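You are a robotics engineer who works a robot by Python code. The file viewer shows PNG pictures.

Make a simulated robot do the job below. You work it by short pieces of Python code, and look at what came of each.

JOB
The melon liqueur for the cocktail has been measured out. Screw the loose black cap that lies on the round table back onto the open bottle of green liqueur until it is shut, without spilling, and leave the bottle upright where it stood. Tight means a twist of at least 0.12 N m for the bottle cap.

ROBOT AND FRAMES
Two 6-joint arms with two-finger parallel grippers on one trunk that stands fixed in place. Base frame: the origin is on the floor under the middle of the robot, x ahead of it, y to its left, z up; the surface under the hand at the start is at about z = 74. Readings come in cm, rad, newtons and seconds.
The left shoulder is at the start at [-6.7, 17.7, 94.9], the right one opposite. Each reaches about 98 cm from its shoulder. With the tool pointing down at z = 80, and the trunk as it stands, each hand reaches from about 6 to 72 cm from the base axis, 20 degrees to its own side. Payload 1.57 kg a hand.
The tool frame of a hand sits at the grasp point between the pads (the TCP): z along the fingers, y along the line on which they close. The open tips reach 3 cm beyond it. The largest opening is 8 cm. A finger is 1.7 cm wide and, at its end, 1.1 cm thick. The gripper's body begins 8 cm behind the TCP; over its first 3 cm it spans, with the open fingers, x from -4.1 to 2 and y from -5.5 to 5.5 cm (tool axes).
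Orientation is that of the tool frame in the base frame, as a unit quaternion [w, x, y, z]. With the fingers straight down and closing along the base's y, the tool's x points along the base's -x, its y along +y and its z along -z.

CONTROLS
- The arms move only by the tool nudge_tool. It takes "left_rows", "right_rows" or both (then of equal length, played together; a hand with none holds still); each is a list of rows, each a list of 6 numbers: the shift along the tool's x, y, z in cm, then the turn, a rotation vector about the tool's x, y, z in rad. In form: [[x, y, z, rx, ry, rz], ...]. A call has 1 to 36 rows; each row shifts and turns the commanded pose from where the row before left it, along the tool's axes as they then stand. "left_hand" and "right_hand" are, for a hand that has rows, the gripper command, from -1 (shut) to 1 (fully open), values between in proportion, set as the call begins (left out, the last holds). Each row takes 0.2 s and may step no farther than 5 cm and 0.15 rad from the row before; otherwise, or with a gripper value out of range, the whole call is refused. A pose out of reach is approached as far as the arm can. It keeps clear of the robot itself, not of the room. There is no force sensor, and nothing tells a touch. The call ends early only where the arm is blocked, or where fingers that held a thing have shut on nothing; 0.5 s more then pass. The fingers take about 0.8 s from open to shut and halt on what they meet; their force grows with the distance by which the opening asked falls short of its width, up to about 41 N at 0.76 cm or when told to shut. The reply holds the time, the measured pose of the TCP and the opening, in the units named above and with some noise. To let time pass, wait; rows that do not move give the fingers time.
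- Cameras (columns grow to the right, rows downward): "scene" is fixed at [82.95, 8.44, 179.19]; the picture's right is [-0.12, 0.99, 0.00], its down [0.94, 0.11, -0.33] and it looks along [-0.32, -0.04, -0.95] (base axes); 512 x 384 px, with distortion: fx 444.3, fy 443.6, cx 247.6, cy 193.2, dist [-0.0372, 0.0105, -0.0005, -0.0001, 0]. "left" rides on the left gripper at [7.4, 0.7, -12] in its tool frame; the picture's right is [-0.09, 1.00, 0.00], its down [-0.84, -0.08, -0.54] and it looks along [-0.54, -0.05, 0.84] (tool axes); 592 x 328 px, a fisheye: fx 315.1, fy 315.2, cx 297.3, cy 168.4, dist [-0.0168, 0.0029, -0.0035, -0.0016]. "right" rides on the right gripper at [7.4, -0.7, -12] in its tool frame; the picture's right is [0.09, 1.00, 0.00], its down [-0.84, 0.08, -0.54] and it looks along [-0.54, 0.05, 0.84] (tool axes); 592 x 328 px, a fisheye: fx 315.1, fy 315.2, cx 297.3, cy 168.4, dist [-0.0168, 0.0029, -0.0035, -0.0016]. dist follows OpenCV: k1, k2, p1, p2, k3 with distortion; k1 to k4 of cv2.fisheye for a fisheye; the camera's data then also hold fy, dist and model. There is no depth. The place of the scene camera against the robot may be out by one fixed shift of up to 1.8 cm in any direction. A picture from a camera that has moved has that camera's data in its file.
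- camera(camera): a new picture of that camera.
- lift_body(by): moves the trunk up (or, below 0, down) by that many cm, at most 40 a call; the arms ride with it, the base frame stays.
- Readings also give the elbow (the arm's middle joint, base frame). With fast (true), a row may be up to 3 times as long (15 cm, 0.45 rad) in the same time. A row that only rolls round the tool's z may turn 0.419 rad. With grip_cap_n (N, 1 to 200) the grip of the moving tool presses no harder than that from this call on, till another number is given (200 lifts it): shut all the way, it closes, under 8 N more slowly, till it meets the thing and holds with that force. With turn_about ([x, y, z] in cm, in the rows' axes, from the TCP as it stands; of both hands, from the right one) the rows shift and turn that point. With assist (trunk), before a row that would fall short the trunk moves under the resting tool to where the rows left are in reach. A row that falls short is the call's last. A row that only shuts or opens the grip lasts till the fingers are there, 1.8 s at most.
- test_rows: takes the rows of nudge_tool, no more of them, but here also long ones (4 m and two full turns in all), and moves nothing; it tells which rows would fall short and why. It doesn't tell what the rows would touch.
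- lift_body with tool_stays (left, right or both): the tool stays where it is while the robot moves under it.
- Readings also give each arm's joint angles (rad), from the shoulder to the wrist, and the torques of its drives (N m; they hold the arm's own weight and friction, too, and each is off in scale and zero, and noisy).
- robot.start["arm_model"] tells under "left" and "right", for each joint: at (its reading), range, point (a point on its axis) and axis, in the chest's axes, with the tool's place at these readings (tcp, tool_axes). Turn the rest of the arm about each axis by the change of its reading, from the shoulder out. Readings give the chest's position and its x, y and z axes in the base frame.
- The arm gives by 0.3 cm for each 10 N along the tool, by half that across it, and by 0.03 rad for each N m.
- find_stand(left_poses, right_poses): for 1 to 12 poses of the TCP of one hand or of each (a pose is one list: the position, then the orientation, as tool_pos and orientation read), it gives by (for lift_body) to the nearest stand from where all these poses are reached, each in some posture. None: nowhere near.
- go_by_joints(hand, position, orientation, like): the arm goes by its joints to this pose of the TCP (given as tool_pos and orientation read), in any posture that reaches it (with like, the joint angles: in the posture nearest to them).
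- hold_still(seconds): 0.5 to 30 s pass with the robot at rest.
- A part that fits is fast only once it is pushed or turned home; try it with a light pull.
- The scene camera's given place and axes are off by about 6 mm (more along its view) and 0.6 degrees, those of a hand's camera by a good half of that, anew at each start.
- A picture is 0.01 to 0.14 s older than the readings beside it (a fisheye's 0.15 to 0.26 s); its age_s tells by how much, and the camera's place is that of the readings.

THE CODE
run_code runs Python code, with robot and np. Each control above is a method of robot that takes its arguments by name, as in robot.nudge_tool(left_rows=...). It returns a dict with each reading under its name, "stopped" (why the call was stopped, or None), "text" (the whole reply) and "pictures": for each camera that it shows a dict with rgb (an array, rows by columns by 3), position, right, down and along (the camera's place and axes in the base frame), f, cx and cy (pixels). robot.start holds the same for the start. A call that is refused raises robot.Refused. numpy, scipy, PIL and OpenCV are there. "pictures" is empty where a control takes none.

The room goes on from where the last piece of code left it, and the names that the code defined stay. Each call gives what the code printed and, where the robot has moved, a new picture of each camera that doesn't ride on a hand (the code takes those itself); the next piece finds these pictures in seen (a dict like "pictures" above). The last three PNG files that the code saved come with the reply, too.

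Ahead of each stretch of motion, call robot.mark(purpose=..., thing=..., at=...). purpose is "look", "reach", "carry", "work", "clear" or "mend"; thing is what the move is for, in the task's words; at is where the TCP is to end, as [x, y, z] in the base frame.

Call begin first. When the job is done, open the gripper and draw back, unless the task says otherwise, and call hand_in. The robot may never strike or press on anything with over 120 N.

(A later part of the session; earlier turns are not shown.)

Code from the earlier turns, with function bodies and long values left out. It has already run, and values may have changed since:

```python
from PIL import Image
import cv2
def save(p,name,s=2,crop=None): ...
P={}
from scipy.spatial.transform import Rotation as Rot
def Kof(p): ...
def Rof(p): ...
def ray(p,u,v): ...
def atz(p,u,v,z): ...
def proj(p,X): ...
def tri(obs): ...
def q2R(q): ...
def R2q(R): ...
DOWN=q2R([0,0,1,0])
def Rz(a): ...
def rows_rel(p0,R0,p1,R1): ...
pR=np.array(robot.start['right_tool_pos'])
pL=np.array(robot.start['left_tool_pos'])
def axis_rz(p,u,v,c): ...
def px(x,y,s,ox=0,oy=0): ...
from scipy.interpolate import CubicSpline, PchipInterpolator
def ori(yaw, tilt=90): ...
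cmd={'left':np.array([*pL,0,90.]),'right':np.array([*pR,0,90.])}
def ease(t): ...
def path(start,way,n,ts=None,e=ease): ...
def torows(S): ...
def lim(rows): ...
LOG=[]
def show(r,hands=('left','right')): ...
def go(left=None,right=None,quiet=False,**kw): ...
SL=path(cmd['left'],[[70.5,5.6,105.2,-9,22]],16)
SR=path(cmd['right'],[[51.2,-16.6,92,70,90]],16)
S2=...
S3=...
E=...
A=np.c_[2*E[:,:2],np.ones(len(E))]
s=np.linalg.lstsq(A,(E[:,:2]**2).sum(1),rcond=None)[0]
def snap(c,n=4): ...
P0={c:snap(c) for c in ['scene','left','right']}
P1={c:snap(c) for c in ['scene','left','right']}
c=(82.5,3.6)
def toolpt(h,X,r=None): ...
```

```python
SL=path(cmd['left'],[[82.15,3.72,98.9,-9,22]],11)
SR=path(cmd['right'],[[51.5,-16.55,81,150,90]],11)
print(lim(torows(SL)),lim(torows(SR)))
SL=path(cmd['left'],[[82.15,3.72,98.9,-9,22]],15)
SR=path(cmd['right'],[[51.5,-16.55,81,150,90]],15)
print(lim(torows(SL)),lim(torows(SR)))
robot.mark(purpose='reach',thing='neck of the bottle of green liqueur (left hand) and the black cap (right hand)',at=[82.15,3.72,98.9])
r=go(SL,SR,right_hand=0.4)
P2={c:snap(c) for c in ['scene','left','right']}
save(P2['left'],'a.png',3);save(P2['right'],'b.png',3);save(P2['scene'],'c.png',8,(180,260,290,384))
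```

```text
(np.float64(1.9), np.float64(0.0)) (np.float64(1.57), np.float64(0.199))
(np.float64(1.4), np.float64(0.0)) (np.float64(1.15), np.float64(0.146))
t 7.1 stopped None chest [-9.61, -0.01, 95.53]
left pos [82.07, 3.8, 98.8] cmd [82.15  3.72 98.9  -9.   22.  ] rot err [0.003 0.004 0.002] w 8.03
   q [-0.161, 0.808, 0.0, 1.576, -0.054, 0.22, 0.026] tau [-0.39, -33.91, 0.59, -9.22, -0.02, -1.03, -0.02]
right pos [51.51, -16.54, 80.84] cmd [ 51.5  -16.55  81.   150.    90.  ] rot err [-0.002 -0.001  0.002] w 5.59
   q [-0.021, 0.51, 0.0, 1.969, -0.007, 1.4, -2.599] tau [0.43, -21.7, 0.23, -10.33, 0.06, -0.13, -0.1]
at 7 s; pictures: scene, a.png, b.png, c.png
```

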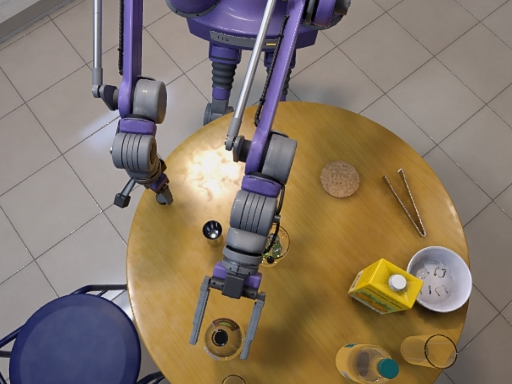

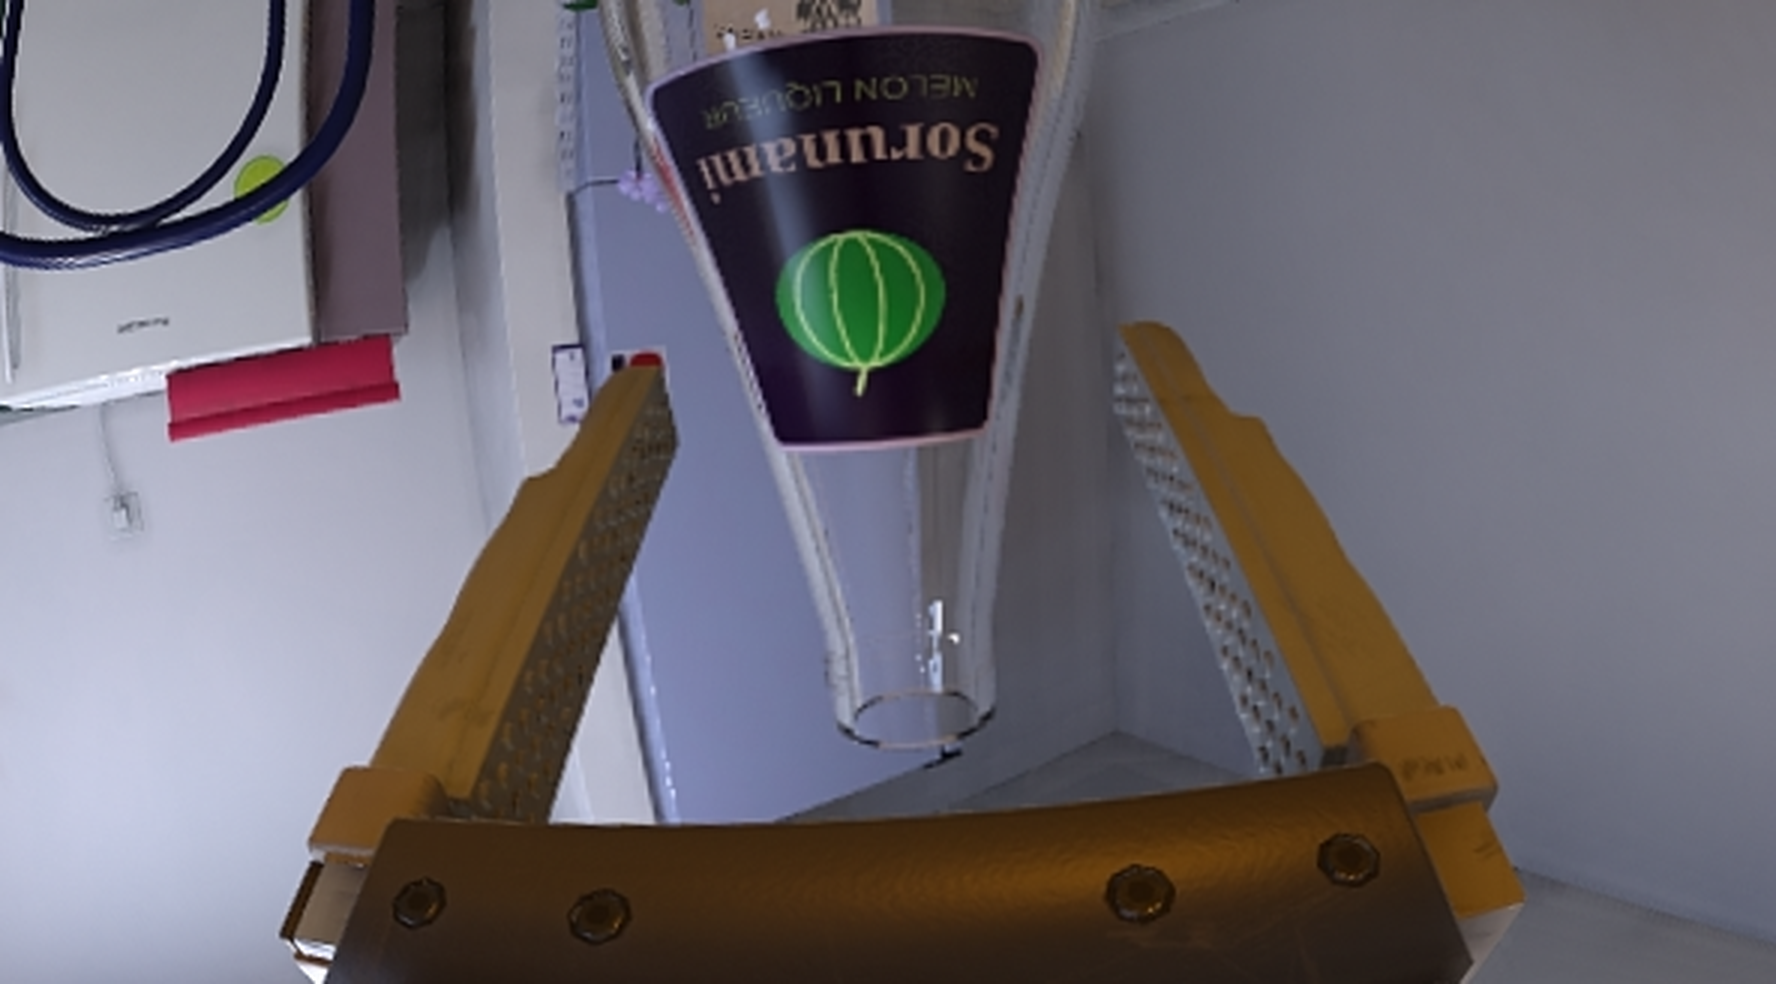

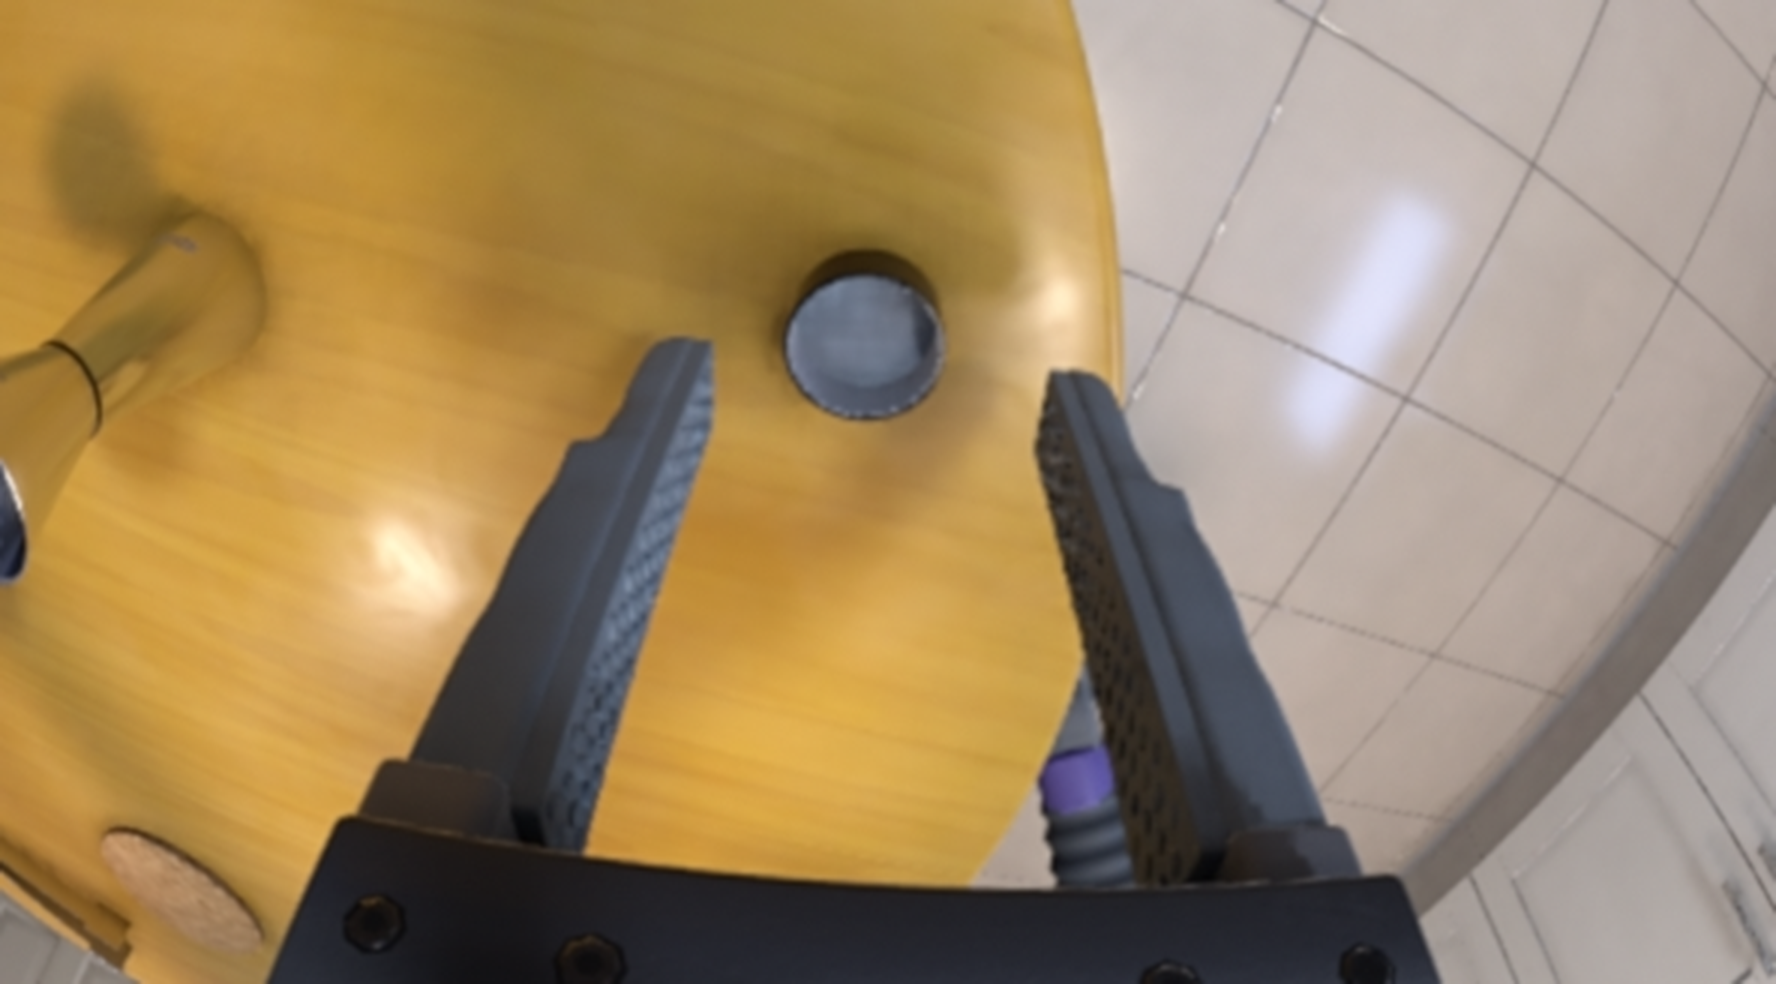

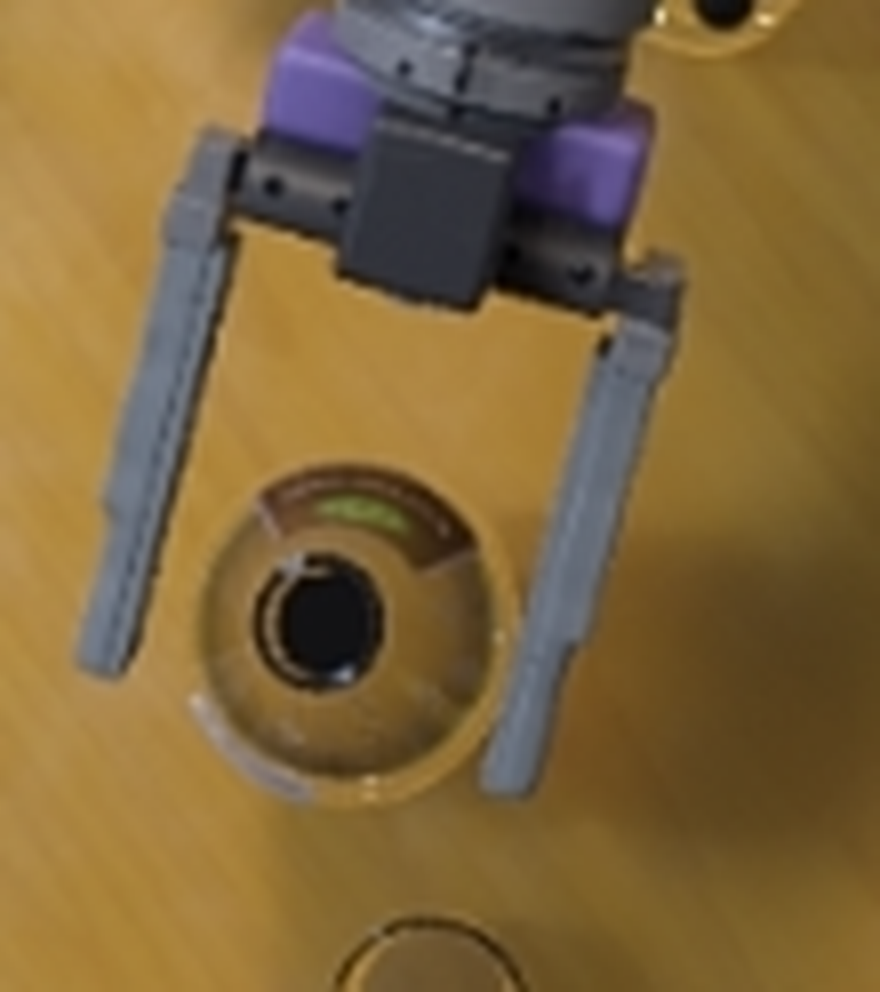

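```python
P2['right']=snap('right',12)
save(P2['right'],'a.png',14,(253,76,323,146))
save(P0['left'],'b.png',24,(125,80,160,115))
save(P0['scene'],'c.png',28,(148,183,178,213))
```

```text
at 7 s; pictures: a.png, b.png, c.png
```

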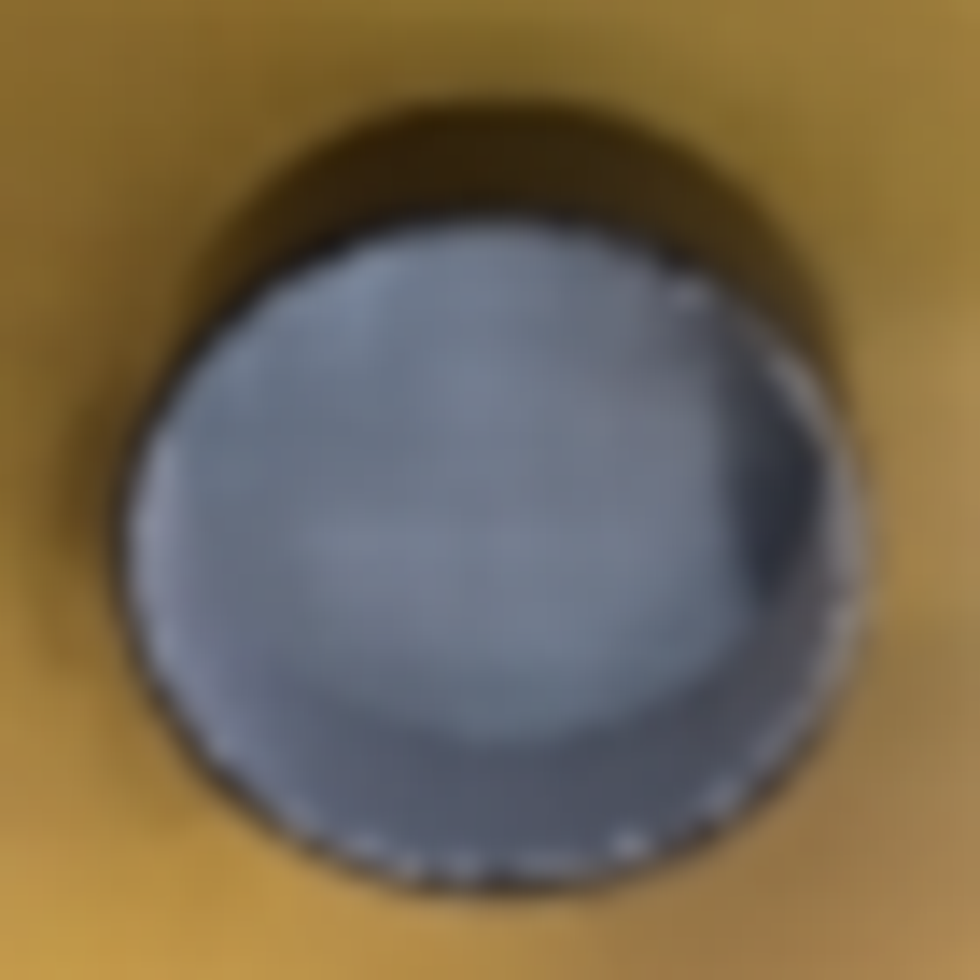

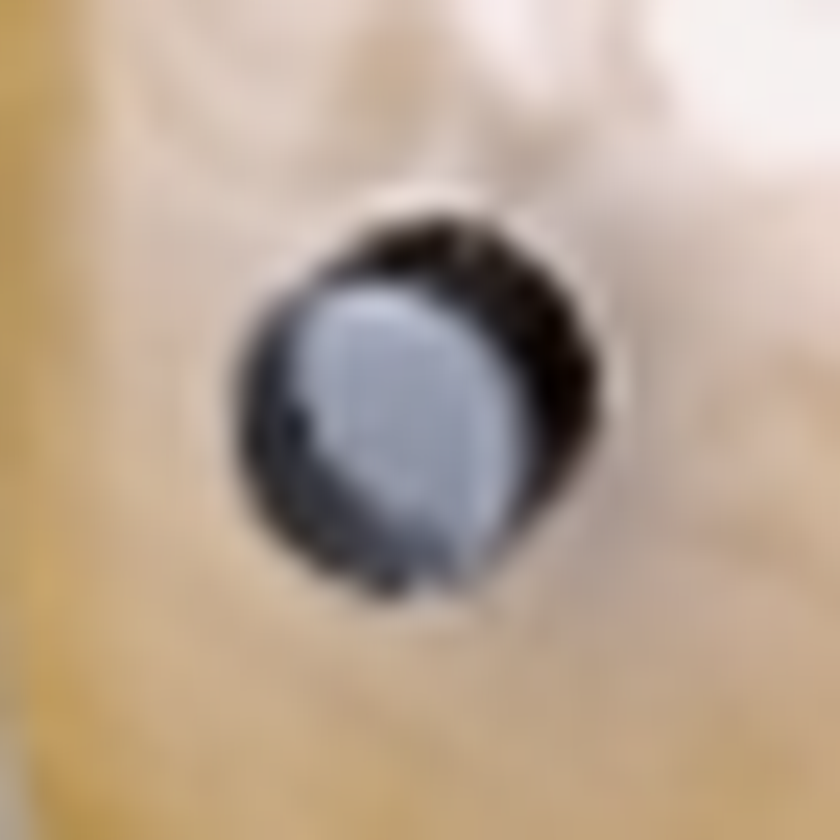

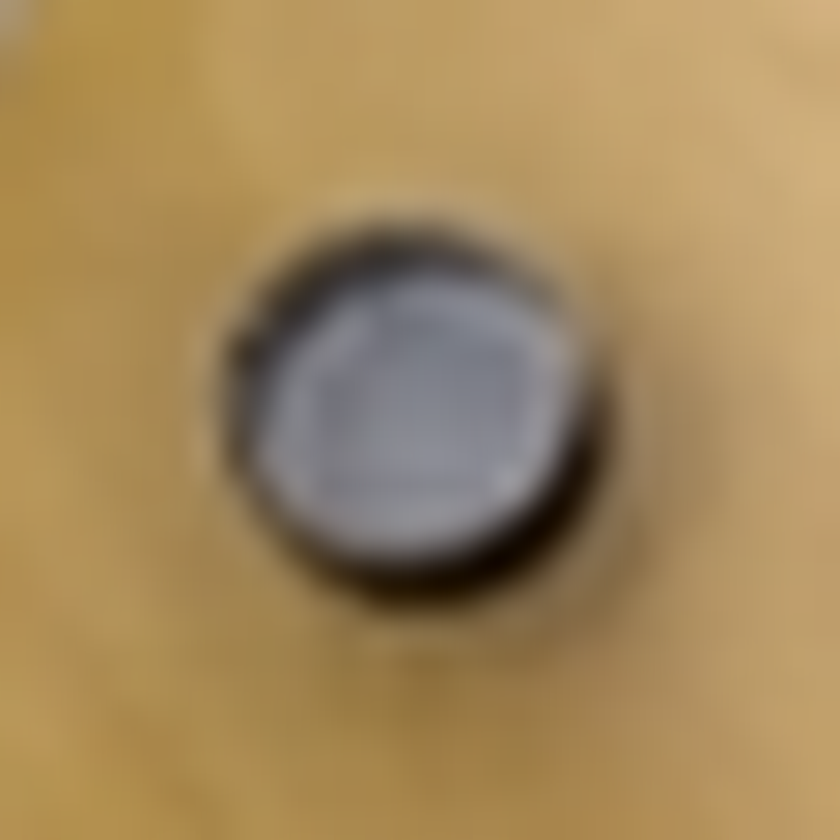

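```python
def ortho(p,z,x0,x1,y0,y1,res):
    xs=np.arange(x0,x1,res);ys=np.arange(y0,y1,res)
    X,Y=np.meshgrid(xs,ys,indexing='ij');W=np.c_[X.ravel(),Y.ravel(),np.full(X.size,z)]
    uv=proj(p,W);c=(W-p['position'])@Rof(p);bad=c[:,2]/np.linalg.norm(c,axis=1)<0.4;uv[bad]=-10
    uv=uv.reshape(len(xs),len(ys),2).astype(np.float32)
    return cv2.remap(p['rgb'],uv[...,0],uv[...,1],cv2.INTER_CUBIC)
ims=[ortho(p,0,-80,120,-130,40,0.4) for p in [P0['right'],P1['right'],P2['right'],P0['left']]]
Image.fromarray(np.hstack(ims)).save('a.png')
ims=[ortho(p,74,15,75,-28,35,0.13) for p in [P0['right'],P1['right'],P2['right'],P0['left']]]
Image.fromarray(np.hstack(ims)).save('b.png')
r2=LOG[-1]
def on_tool_plane(p,h,r,u,v,y):
    o,d=ray(p,u,v);R=q2R(r[h+'_orientation']);o=R.inv().apply(o-np.array(r[h+'_tool_pos']));d=R.inv().apply(d)
    return o+d*(y-o[1])/d[1]
for q in [(1120,328),(1200,490),(1322,750),(1115,405),(1180,565),(1262,775)]:
    print(q,on_tool_plane(P2['left'],'left',r2,*px(*q,3),4.0))
for q in [(660,366),(570,580),(472,800),(679,443),(620,610),(552,818)]:
    print(q,on_tool_plane(P2['left'],'left',r2,*px(*q,3),-4.1))
save(P2['left'],'c.png',10,(260,180,350,270))
```

```text
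(1120, 328) [1.021 4.    2.557]
(1200, 490) [ 0.869  4.    -2.411]
(1322, 750) [ 0.922  4.    -6.895]
(1115, 405) [-0.607  4.     2.852]
(1180, 565) [-0.706  4.    -1.872]
(1262, 775) [-0.625  4.    -5.839]
(660, 366) [ 0.816 -4.1    3.068]
(570, 580) [ 0.513 -4.1   -2.86 ]
(472, 800) [ 0.631 -4.1   -6.672]
(679, 443) [-0.84  -4.1    3.174]
(620, 610) [-0.968 -4.1   -1.648]
(552, 818) [-1.011 -4.1   -5.555]
at 7 s; pictures: a.png, b.png, c.png
```

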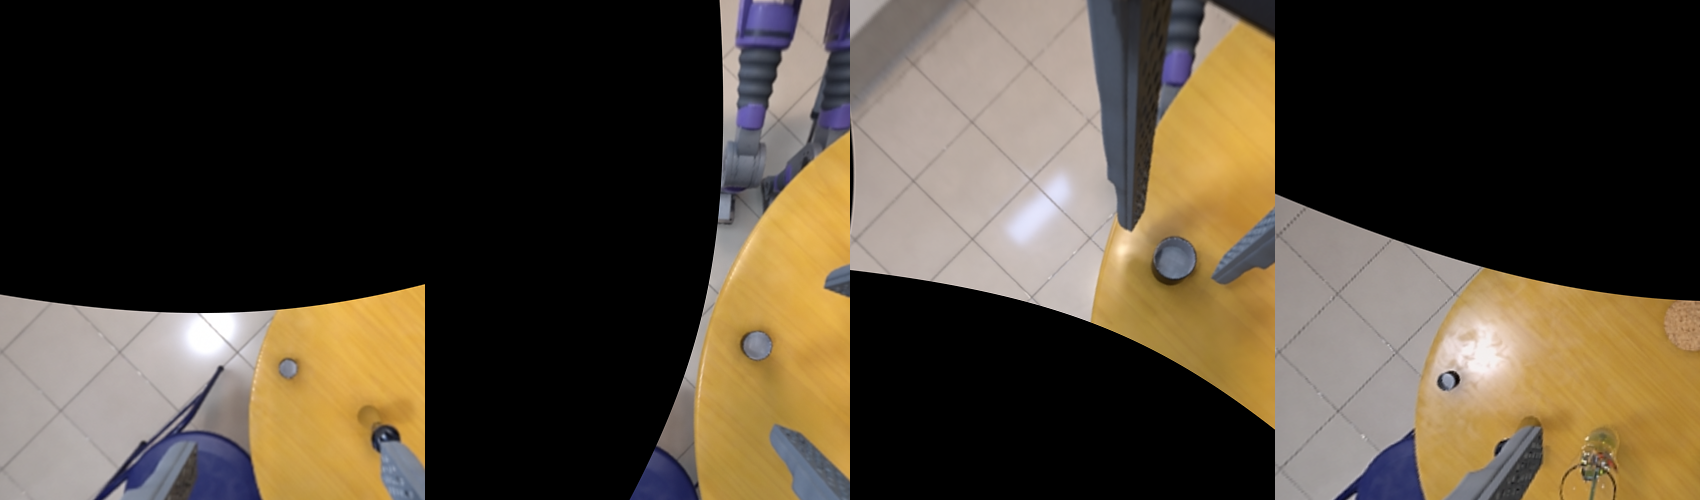

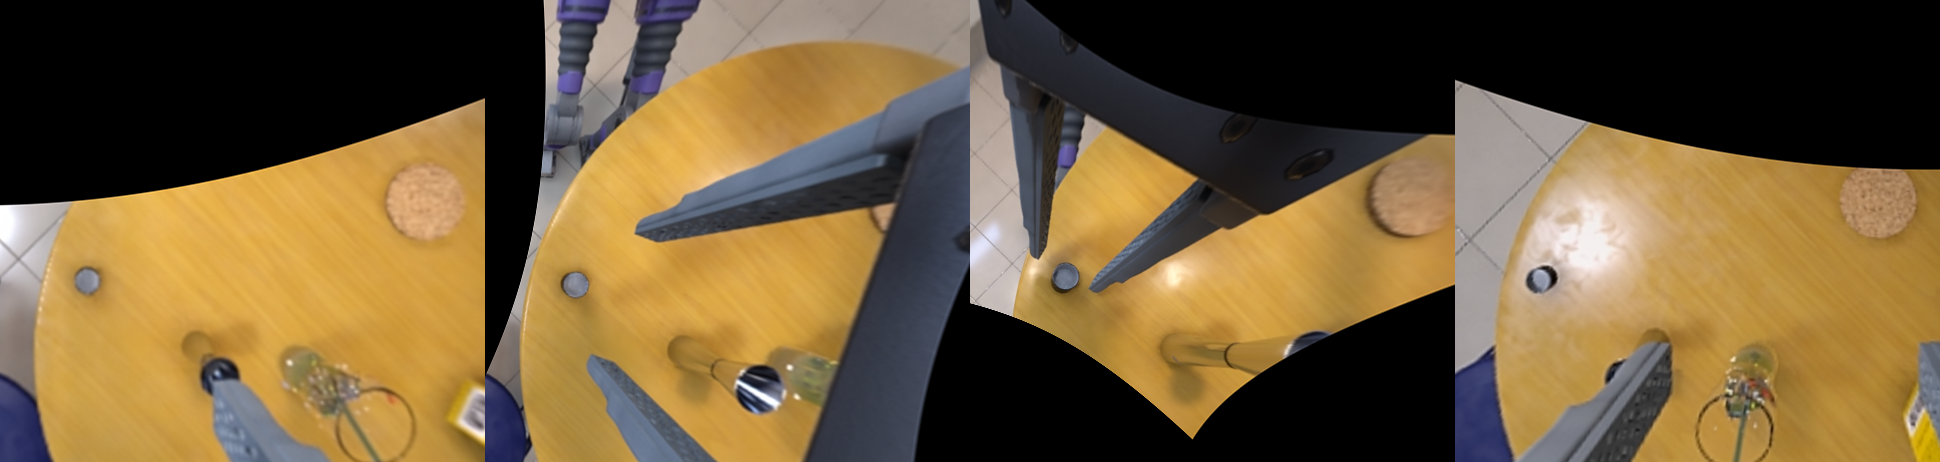

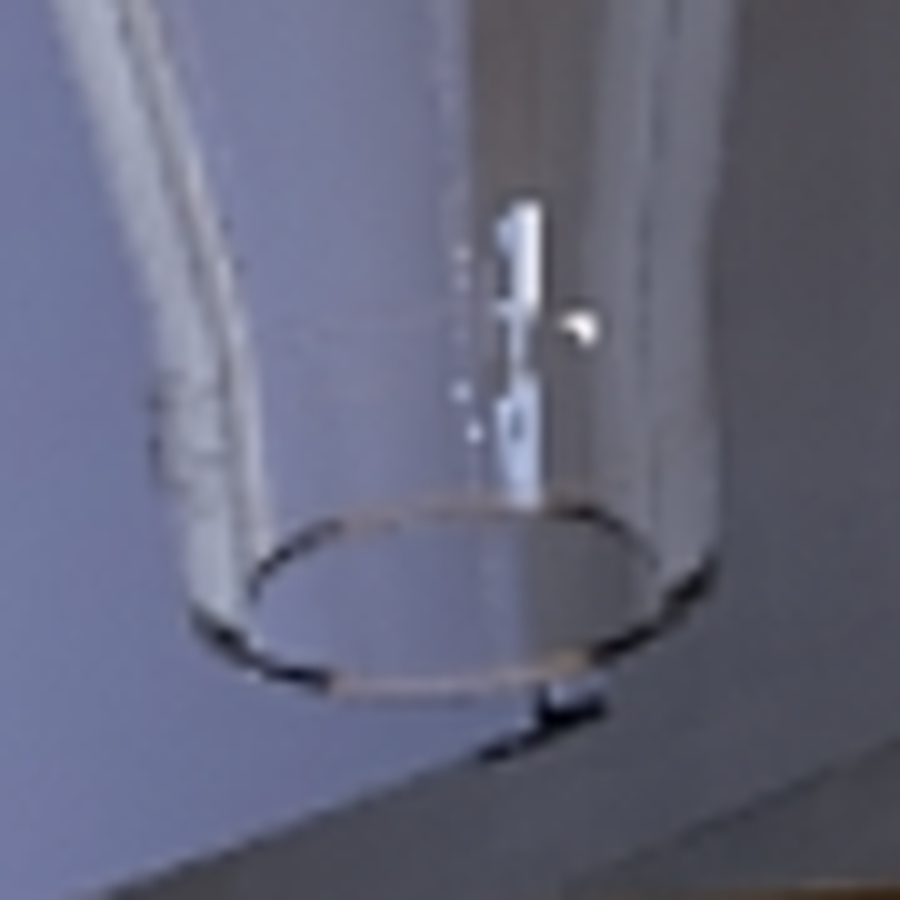

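```python
from scipy.optimize import least_squares
from scipy.ndimage import map_coordinates, gaussian_filter1d
def corr(p,e):
    q=dict(p);R=Rof(p);U,_,Vt=np.linalg.svd(R);R=U@Vt
    q['position']=np.array(p['position'])+R@e[:3];R=R@Rot.from_rotvec(e[3:]).as_matrix()
    q['right'],q['down'],q['along']=R[:,0],R[:,1],R[:,2];return q
def rays(p,uv):
    pt=np.array(uv,float).reshape(-1,1,2)
    n=(cv2.fisheye.undistortPoints if p['model']=='fisheye' else cv2.undistortPoints)(pt,Kof(p),np.array(p['dist'],float))[:,0]
    d=np.c_[n,np.ones(len(n))]@Rof(p).T;return np.array(p['position']),d/np.linalg.norm(d,axis=1)[:,None]
def cyl_res(p,uv,c,r,z0,z1):
    o,d=rays(p,uv);t=((np.array(c)-o[:2])@d[:,:2].T)/(d[:,:2]**2).sum(1)
    ta=(z0-o[2])/d[:,2];tb=(z1-o[2])/d[:,2];t=np.clip(t,np.minimum(ta,tb),np.maximum(ta,tb))
    X=o[:2]+d[:,:2]*t[:,None]-c;rr=np.linalg.norm(X,axis=1);n=X/rr[:,None]
    dn=(d[:,:2]*n).sum(1);k=np.abs(d[:,2])/np.sqrt(d[:,2]**2+dn**2+1e-12)
    return (rr-r)*k/t*p['f']
def cap_edges(p,c,r0,r1):
    g=p['rgb'][...,0].astype(float);out=[]
    for a in np.linspace(0,2*np.pi,36,endpoint=False):
        s=np.arange(r0,r1,.1);u=c[0]+s*np.cos(a);v=c[1]+s*np.sin(a)
        y=gaussian_filter1d(map_coordinates(g,[v,u],order=3),4,order=1);i=y.argmax();out.append((u[i],v[i]))
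    return np.array(out)
V={'s0':('scene',P0['scene']),'s1':('scene',P1['scene']),'s2':('scene',P2['scene']),'l0':('left',P0['left']),'l1':('left',P1['left']),'l2':('left',P2['left']),'r0':('right',P0['right']),'r1':('right',P1['right']),'r2':('right',P2['right'])}
CE={'r2':cap_edges(P2['right'],px(495,500,14,253,76),23,33),'r1':cap_edges(P1['right'],px(400,405,16,268,45),15,22),
    'r0':cap_edges(P0['right'],px(385,398,20,280,35),7.5,13),'l0':cap_edges(P0['left'],px(420,410,24,125,80),6,11),'s0':cap_edges(P0['scene'],px(415,415,28,148,183),5.5,10)}
def table_edges(p):
    im=p['rgb'].astype(float);yl=(im[...,0]-im[...,2])/(im[...,0]+im[...,2]+1);out=[]
    for a in np.radians(np.arange(0,360,4)):
        rr=np.linspace(38.5,43.5,101);W=np.c_[60.5+rr*np.cos(a),18+rr*np.sin(a),np.full(101,73.3)]
        c=(W[50]-p['position'])@Rof(p)
        if c[2]/np.linalg.norm(c)<.5: continue
        uv=proj(p,W)
        if uv.min()<2 or uv[:,0].max()>im.shape[1]-3 or uv[:,1].max()>im.shape[0]-3: continue
        y=map_coordinates(yl,[uv[:,1],uv[:,0]],order=1);b=map_coordinates(im[...,2],[uv[:,1],uv[:,0]],order=1)
        if y[:15].min()<.3 or y[-15:].max()>.15 or y[-15:].min()<-.02 or b[-15:].min()<70: continue
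        th=(y[:15].mean()+y[-15:].mean())/2;i=np.where(y>th)[0].max();out.append(uv[i])
    return np.array(out)
TE={k:table_edges(V[k][1]) for k in ['s0','l0','r0','r1','r2']}
print({k:len(v) for k,v in TE.items()})
FL={'r2':[px(*q,3) for q in [(1317,20),(1186,296),(1534,165),(1407,399),(1676,284),(1560,480),(1276,605),(1437,655)]],
'r0':[px(*q,2) for q in [(298,75),(144,78),(224,171),(95,146),(47,72)]],
'l0':[px(*q,2) for q in [(121,104),(91,255),(27,138),(204,195),(53,52)]],
's0':[px(*q,3) for q in [(376,339),(187,466),(305,633),(553,219),(75,308),(104,780),(1302,169),(1157,280),(1446,66),(1459,316),(1310,436),(1478,602),(1500,942),(434,84)]]}
g0=atz(P0['scene'],*FL['s0'][0],0);g1=atz(P0['scene'],*FL['s0'][1],0);print(g0,g1,np.linalg.norm(g1-g0))
ga=np.arctan2(*(g1-g0)[1::-1]);gp=np.linalg.norm(g1-g0)
def G(a): return np.array([[np.cos(a),np.sin(a)],[-np.sin(a),np.cos(a)]])
IJ={}
for k in FL:
    w=np.array([atz(V[k][1],*q,0) for q in FL[k]]);ij=(w[:,:2]-g0[:2])@G(ga).T/gp;IJ[k]=ij.round();print(k,np.abs(ij-IJ[k]).max())
PT={'coaster':{'s0':px(1020,538,3),'l0':px(685,42,2),'r0':px(1014,89,2),'r2':px(182,891,3)},
'stir':{'s0':px(811,779,3),'l0':px(462,210,8,210,170),'r0':px(897,380,2)},
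'jig':{'s0':px(637,688,3),'r0':px(752,246,2),'r1':px(737,774,3)},
'melon':{'l0':px(250,758,8,210,170),'r0':px(525,713,8,330,170),'l1':px(404,187,8,240,0),'l2':px(860,301,3)},
'mouth':{'s0':px(300,378,10,190,300),'l1':px(487,882,8,240,0),'l2':px(455,590,10,260,180)},
'glass':{'s0':px(814,724,3),'l0':px(531,326,2),'r0':px(899,316,2)},
'lab1':{'l1':px(280,415,8,240,0),'l2':px(777,446,3),'r0':px(468,805,8,330,170)},
'lab2':{'l1':px(585,378,8,240,0),'l2':px(988,430,3)},
'carton':{'s0':px(1193,847,3),'r0':px(1081,417,2)}}
TIPS=[('s1',toolpt('left',[-.85,-4.45,3],LOG[0]),px(153,196,8,190,250)),('s1',toolpt('left',[-.85,4.45,3],LOG[0]),px(577,316,8,190,250)),
('s2',toolpt('left',[-.85,-4.45,3],LOG[1]),px(100,677,8,180,260)),('s2',toolpt('left',[-.85,4.45,3],LOG[1]),px(505,798,8,180,260))]
names=list(PT);X0=np.array([tri([(V[k][1],*q) for k,q in PT[n].items()])[0] for n in names])
def unpack(x): return {'scene':x[0:6],'left':x[6:12],'right':x[12:18]}
def resid(x,det=False):
    E=unpack(x);C={k:corr(p,E[c]) for k,(c,p) in V.items()};out={}
    cx,cy,cr,z0,z1=x[18:23];tx,ty,tr,tz=x[23:27];gx,gy,a,pp=x[27:31];X=x[31:].reshape(-1,3)
    for k in CE: out['cap'+k]=cyl_res(C[k],CE[k],np.array([cx,cy]),cr,z0,z1)/.6
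    for k in TE: out['tab'+k]=cyl_res(C[k],TE[k],np.array([tx,ty]),tr,tz,tz)/(1.5 if k in('s0','l0','r0') else 3)
    for k in FL: out['fl'+k]=(proj(C[k],np.c_[IJ[k]@G(a)*pp+[gx,gy],np.zeros(len(IJ[k]))])-FL[k]).ravel()/.6
    for n,Xi in zip(names,X): out[n]=np.concatenate([proj(C[k],Xi)[0]-q for k,q in PT[n].items()])/.6
    out['tips']=np.concatenate([proj(C[k],W)[0]-q for k,W,q in TIPS])/.8
    out['prior']=x[:18]/np.array([1]*3+[.01]*3+([.25]*3+[.005]*3)*2)
    return out if det else np.concatenate(list(out.values()))
x0=np.r_[np.zeros(18),51.4,-16.5,1.65,74,75.4,60.5,18,41,73.3,g0[:2],ga,gp,X0.ravel()]
sol=least_squares(resid,x0,loss='soft_l1',x_scale='jac');x=sol.x
sd=np.sqrt(np.diag(np.linalg.inv(sol.jac.T@sol.jac)))
EC=unpack(x);print(EC);print(sd[:18]);print('cap',x[18:23],sd[18:23],'table',x[23:27],'grid',x[27:31])
for n,Xi in zip(names,x[31:].reshape(-1,3)): print(n,Xi)
print({k:round(float(np.sqrt((v**2).mean())),2) for k,v in resid(x,True).items()})
print(proj(corr(P1['left'],EC['left']),toolpt('left',[[-.85,4,3],[-.85,-4,3],[.85,4,3],[.85,-4,3]],LOG[0]))*3+1)
print(proj(corr(P1['right'],EC['right']),toolpt('right',[[-.85,4,3],[-.85,-4,3],[.85,4,3],[.85,-4,3]],LOG[0]))*3+1)
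```

```text
{'s0': 35, 'l0': 26, 'r0': 36, 'r1': 27, 'r2': 2}
[-10.761 -58.966   0.   ] [ 13.236 -82.453   0.   ] 33.57789953423198
r2 0.09392689634122486
r0 0.4053892870651321
l0 0.4820358858232825
s0 0.06846310574246628
{'scene': array([-0.307, -0.62 ,  0.04 , -0.013,  0.003,  0.005]), 'left': array([-0.148,  0.208, -0.196, -0.005,  0.001,  0.003]), 'right': array([ 0.611, -0.256,  0.125, -0.007, -0.005,  0.001])}
[0.156 0.202 0.211 0.002 0.001 0.002 0.092 0.168 0.09  0.002 0.001 0.002
 0.044 0.091 0.113 0.001 0.001 0.002]
cap [ 51.394 -16.457   1.611  74.223  75.686] [0.021 0.019 0.015 0.182 0.167] table [61.27  18.07  41.434 73.511] grid [ -8.942 -57.965  -0.789  33.184]
coaster [41.343 26.795 74.636]
stir [66.827 10.873 92.488]
jig [60.005 -2.219 83.346]
melon [80.007  3.868 96.471]
mouth [ 82.532   3.591 103.296]
glass [62.387 10.876 89.038]
lab1 [80.967  2.236 98.39 ]
lab2 [81.025  5.276 98.373]
carton [68.873 35.369 94.304]
{'capr2': 2.04, 'capr1': 0.85, 'capr0': 1.46, 'capl0': 0.34, 'caps0': 0.77, 'tabs0': 0.47, 'tabl0': 0.2, 'tabr0': 0.29, 'tabr1': 0.19, 'tabr2': 0.64, 'flr2': 1.4, 'flr0': 12.4, 'fll0': 11.3, 'fls0': 0.88, 'coaster': 0.93, 'stir': 0.41, 'jig': 0.41, 'melon': 0.52, 'mouth': 0.36, 'glass': 0.48, 'lab1': 0.43, 'lab2': 0.29, 'carton': 0.31, 'tips': 1.2, 'prior': 0.95}
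[[1122.593  404.097]
 [ 696.914  439.291]
 [1124.367  319.67 ]
 [ 679.241  357.762]]
[[1085.668  465.572]
 [ 649.051  432.313]
 [1103.53   382.716]
 [ 645.593  346.798]]
at 7 s; pictures: none, as the robot has not moved
```

```python
for k in FL:
    w=np.array([atz(corr(V[k][1],EC[V[k][0]]),*q,0) for q in FL[k]]);ij=(w[:,:2]-x[27:29])@G(x[29]).T/x[30];IJ[k]=ij.round();print(k,np.abs(ij-IJ[k]).max())
FT=[('l1','left',LOG[0],4.0,[(1115,405),(679,443),(1120,326),(660,366)]),('r1','right',LOG[0],4.0,[(1102,457),(648,413),(1118,379),(643,340)]),('r2','right',LOG[1],2.8,[(1036,449),(713,420),(1051,372),(710,342)])]
def resid2(y,det=False):
    x=y[:-4];out=resid(x,True);E=unpack(x);hw,dl,dr,tz=y[-4:]
    for k,h,r,w,obs in FT:
        w=w+(dl if h=='left' else dr)
        out['ft'+k]=(proj(corr(V[k][1],E[h]),toolpt(h,[[-hw,w,tz],[-hw,-w,tz],[hw,w,tz],[hw,-w,tz]],r))-[px(*q,3) for q in obs]).ravel()/1.0
    out['p2']=(y[-4:]-[.85,0,0,3])/[.1,.15,.15,.1]
    return out if det else np.concatenate(list(out.values()))
sol=least_squares(resid2,np.r_[x,.85,0,0,3],loss='soft_l1',x_scale='jac');y=sol.x;x=y[:-4]
sd=np.sqrt(np.diag(np.linalg.inv(sol.jac.T@sol.jac)))
EC=unpack(x);print(EC);print(sd[:18]);print('cap',x[18:23],sd[18:23],'table',x[23:27],'grid',x[27:31],y[-4:])
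for n,Xi in zip(names,x[31:].reshape(-1,3)): print(n,Xi)
print({k:round(float(np.sqrt((v**2).mean())),2) for k,v in resid2(y,True).items()})
def circ(c,r,z,n=72):
    a=np.linspace(0,2*np.pi,n);return np.c_[c[0]+r*np.cos(a),c[1]+r*np.sin(a),np.full(n,z)]
def overlay(p,curves,name,s,crop,pts=None):
    im=np.array(Image.fromarray(p['rgb']).crop(crop).resize(((crop[2]-crop[0])*s,(crop[3]-crop[1])*s),Image.LANCZOS))
    cols=[(255,0,0),(0,255,0),(0,255,255),(255,0,255),(255,255,0)]
    for i,W in enumerate(curves):
        for q in (proj(p,W)-crop[:2]+.5)*s-.5: cv2.circle(im,(int(round(q[0])),int(round(q[1]))),2,cols[i%5],-1)
    if pts is not None:
        for q in (np.array(pts)-crop[:2]+.5)*s-.5: cv2.circle(im,(int(round(q[0])),int(round(q[1]))),3,(255,255,255),-1)
    Image.fromarray(im).save(name)
cc=[circ(x[18:20],x[20],x[21]),circ(x[18:20],x[20],x[22])]
overlay(corr(P2['right'],EC['right']),cc,'a.png',12,(253,76,323,146),CE['r2'])
overlay(corr(P0['left'],EC['left']),cc,'b.png',20,(125,80,160,115),CE['l0'])
```

```text
r2 0.030003846025825842
r0 0.3518536487039885
l0 0.44156997699103284
s0 0.01599665297266828
{'scene': array([-0.261, -0.437, -0.012, -0.011,  0.003,  0.003]), 'left': array([ 0.085,  0.082, -0.26 , -0.008, -0.001,  0.002]), 'right': array([ 0.491, -0.282,  0.153, -0.008, -0.003,  0.   ])}
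[0.146 0.19  0.196 0.002 0.001 0.002 0.044 0.063 0.09  0.002 0.001 0.002
 0.039 0.066 0.098 0.001 0.001 0.002]
cap [ 51.431 -16.411   1.609  74.254  75.708] [0.021 0.019 0.015 0.134 0.12 ] table [61.248 18.123 41.405 73.648] grid [ -9.035 -58.065  -0.786  33.219] [0.806 0.14  0.149 3.029]
coaster [41.327 26.89  74.594]
stir [66.867 10.969 92.464]
jig [60.052 -2.177 83.306]
melon [80.194  4.04  96.374]
mouth [ 82.588   3.788 103.242]
glass [62.417 10.973 89.005]
lab1 [81.132  2.397 98.32 ]
lab2 [81.112  5.486 98.295]
carton [68.854 35.427 94.383]
{'capr2': 2.13, 'capr1': 1.27, 'capr0': 1.43, 'capl0': 0.34, 'caps0': 0.76, 'tabs0': 0.47, 'tabl0': 0.19, 'tabr0': 0.27, 'tabr1': 0.22, 'tabr2': 0.53, 'flr2': 1.17, 'flr0': 12.47, 'fll0': 11.27, 'fls0': 0.89, 'coaster': 0.97, 'stir': 0.24, 'jig': 0.48, 'melon': 0.81, 'mouth': 0.75, 'glass': 0.45, 'lab1': 0.6, 'lab2': 0.59, 'carton': 0.35, 'tips': 0.87, 'prior': 0.88, 'ftl1': 0.57, 'ftr1': 2.49, 'ftr2': 3.47, 'p2': 0.73}
at 7 s; pictures: a.png, b.png
```

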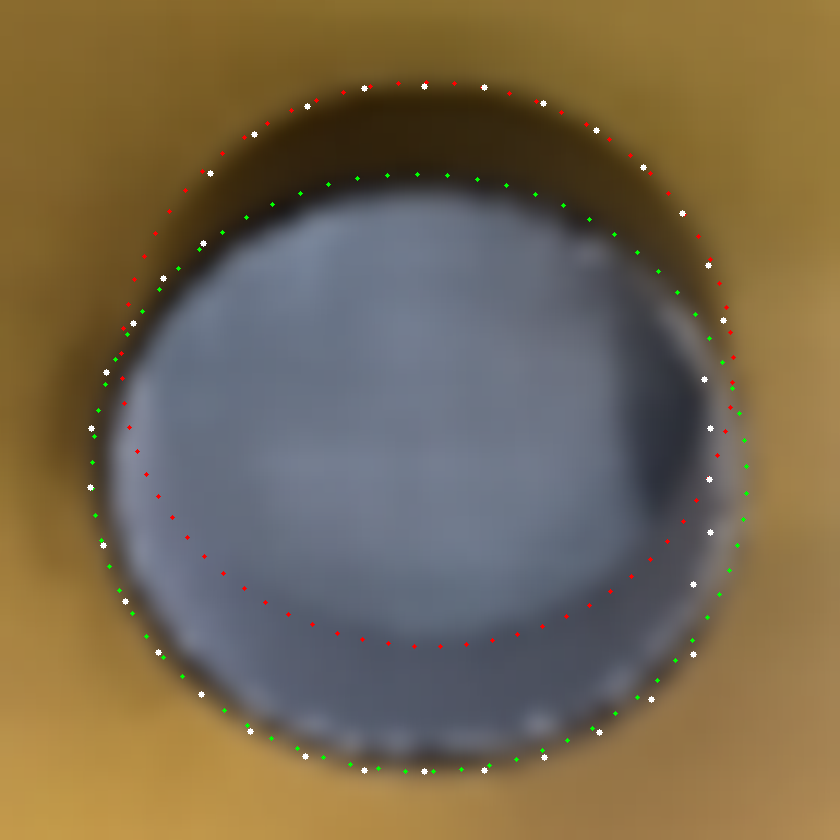

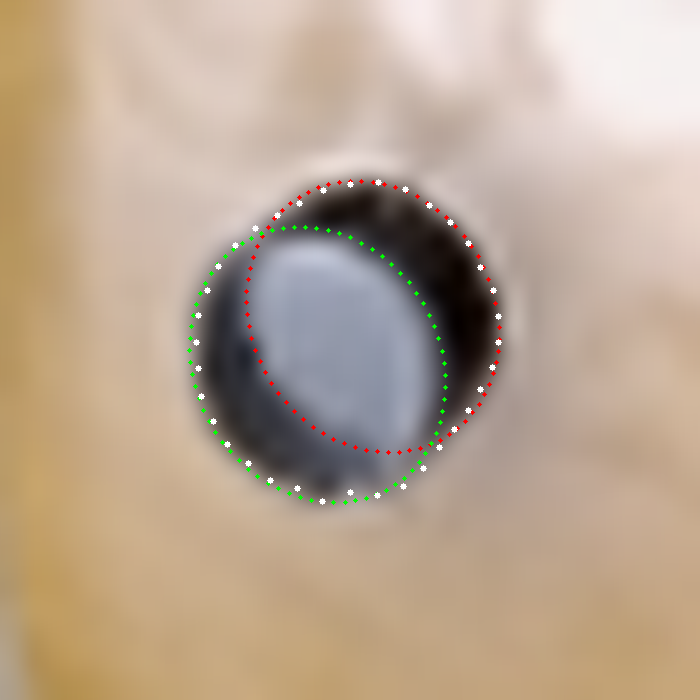

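```python
for k in FL:
    w=np.array([atz(corr(V[k][1],EC[V[k][0]]),*q,0) for q in FL[k]]);ij=(w[:,:2]-x[27:29])@G(x[29]).T/x[30]
    ok=np.abs(ij-ij.round()).max(1)<.1;FL[k]=np.array(FL[k])[ok];IJ[k]=ij.round()[ok]
rr=resid2(y,True)
for k in CE: CE[k]=CE[k][rr['cap'+k]>-2.0]
sol=least_squares(resid2,y,loss='soft_l1',x_scale='jac');y=sol.x;x=y[:-4];EC=unpack(x)
print(EC,'cap',x[18:23],'mouth',x[31:].reshape(-1,3)[names.index('mouth')])
def ori(yaw,tilt=90,roll=0):
    return Rz(yaw)*Rot.from_euler('y',-(90-tilt),degrees=True)*DOWN*Rz(roll)
cmd['left']=np.r_[cmd['left'][:5],0];cmd['right']=np.r_[cmd['right'][:3],65,90,-85]
robot.mark(purpose='reach',thing='neck of the bottle of green liqueur',at=[82.15,3.72,98.9])
r=go(np.array([cmd['left']]*2),left_hand=-1)
P3={c:snap(c) for c in ['left']}
if 3<r['left_gripper_width']<5:
    robot.mark(purpose='carry',thing='bottle of green liqueur',at=[82.15,3.72,100.6])
    r=go(path(cmd['left'],[cmd['left']+[0,0,1.7,0,0,0]],5))
    P4={c:snap(c) for c in ['left']}
    save(P3['left'],'a.png',2);save(P4['left'],'b.png',2)
```

```text
{'scene': array([-0.365, -0.339, -0.022, -0.01 ,  0.004,  0.001]), 'left': array([ 0.076,  0.073, -0.269, -0.008, -0.   ,  0.001]), 'right': array([ 0.456, -0.296,  0.185, -0.008, -0.002,  0.001])} cap [ 51.443 -16.413   1.638  74.365  75.653] mouth [ 82.602   3.779 103.245]
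t 8.6 stopped None chest [-9.61, -0.0, 95.53]
left pos [82.08, 3.82, 98.81] cmd [82.15  3.72 98.9  -9.   22.    0.  ] rot err [0.001 0.004 0.003] w 4.41
   q [-0.161, 0.808, 0.0, 1.576, -0.056, 0.22, 0.03] tau [-1.74, -35.27, 0.11, -8.55, -0.06, -1.17, 0.0]
right pos [51.51, -16.53, 80.86] cmd [ 51.5  -16.55  81.    65.    90.   -85.  ] rot err [-0.002 -0.001  0.002] w 5.59
   q [-0.021, 0.51, 0.0, 1.969, -0.005, 1.4, -2.599] tau [-0.16, -21.09, 0.21, -9.49, 0.12, -0.05, -0.06]
t 10.7 stopped None chest [-9.63, 0.01, 95.52]
left pos [82.11, 3.79, 100.67] cmd [ 82.15   3.72 100.6   -9.    22.     0.  ] rot err [0.004 0.001 0.001] w 3.98
   q [-0.162, 0.792, 0.0, 1.532, -0.066, 0.218, 0.038] tau [-1.1, -38.65, 0.33, -11.79, -0.09, -3.71, -0.03]
right pos [51.58, -16.51, 80.86] cmd [ 51.5  -16.55  81.    65.    90.   -85.  ] rot err [-0.002 -0.001  0.002] w 5.59
   q [-0.021, 0.51, 0.0, 1.97, -0.005, 1.4, -2.599] tau [-0.21, -20.77, 0.23, -9.32, 0.11, -0.15, -0.09]
at 11 s; pictures: scene, a.png, b.png
```

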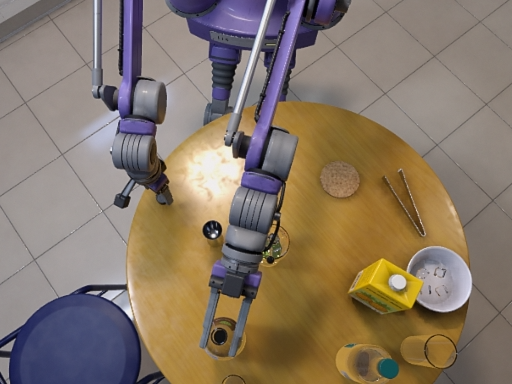

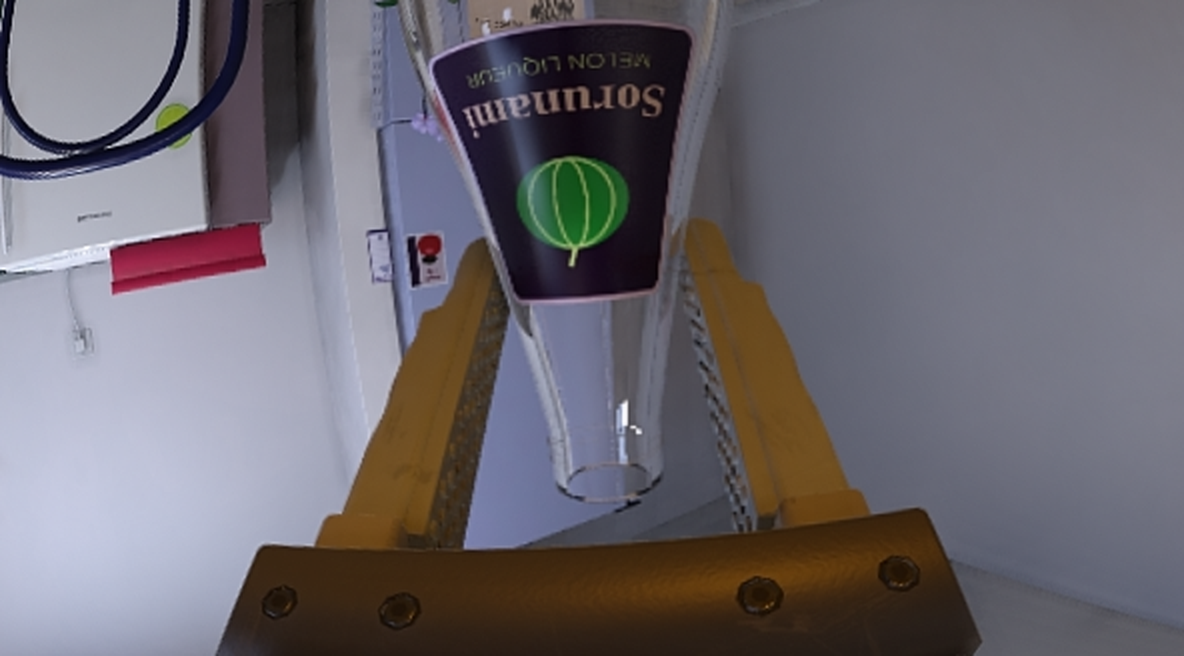

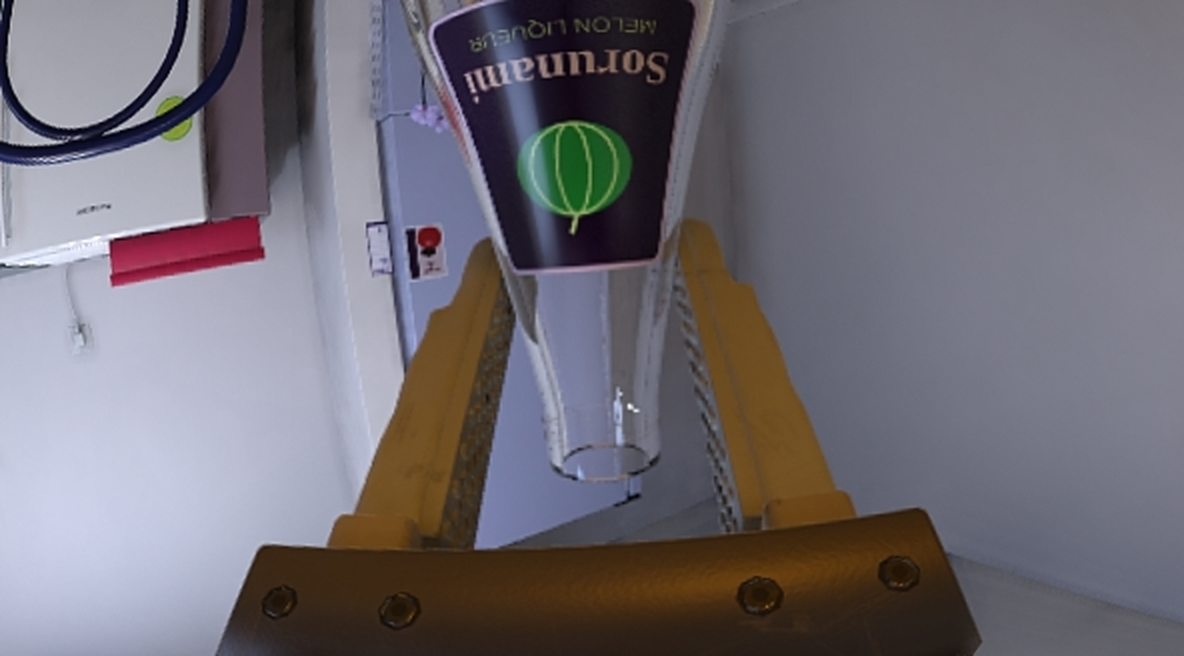

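```python
def melon(p):
    im=p['rgb'].astype(int);m=((im[...,1]-im[...,0]>25)&(im[...,1]>im[...,2]-5)).astype(np.uint8);m[:,:240]=0;m[:,340:]=0;m[150:]=0
    m=cv2.morphologyEx(m,cv2.MORPH_CLOSE,np.ones((5,5),np.uint8))
    n,l,s,c=cv2.connectedComponentsWithStats(m);i=1+s[1:,4].argmax();return c[i],s[i]
print(melon(P2['left']),melon(P3['left']),melon(P4['left']),melon(snap('left')))
r=robot.hold_still(seconds=1.5);LOG.append(r);show(r)
P5={c:snap(c) for c in ['left','scene']};print(melon(P5['left']))
save(P5['scene'],'c.png',8,(180,260,290,384))
```

```text
(array([286.392,  99.251]), array([ 258,   77,   57,   46, 2036], dtype=int32)) (array([286.002, 100.759]), array([ 258,   79,   56,   45, 2002], dtype=int32)) (array([287.029,  83.557]), array([ 259,   61,   57,   46, 2070], dtype=int32)) (array([287.044,  83.581]), array([ 259,   62,   57,   45, 2071], dtype=int32))
t 12.2 stopped None chest [-9.62, 0.01, 95.52]
left pos [82.12, 3.8, 100.66] cmd [ 82.15   3.72 100.6   -9.    22.     0.  ] rot err [ 0.002 -0.002 -0.001] w 3.98
   q [-0.162, 0.792, 0.0, 1.534, -0.066, 0.216, 0.037] tau [-0.95, -38.65, 0.41, -12.22, -0.1, -3.7, 0.0]
right pos [51.59, -16.51, 80.85] cmd [ 51.5  -16.55  81.    65.    90.   -85.  ] rot err [-0.002 -0.001  0.002] w 5.59
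   q [-0.021, 0.51, 0.0, 1.97, -0.005, 1.4, -2.599] tau [0.12, -20.77, 0.05, -10.08, 0.02, -0.06, -0.03]
(array([287.015,  83.554]), array([ 259,   62,   57,   45, 2068], dtype=int32))
at 12 s; pictures: scene, c.png
```

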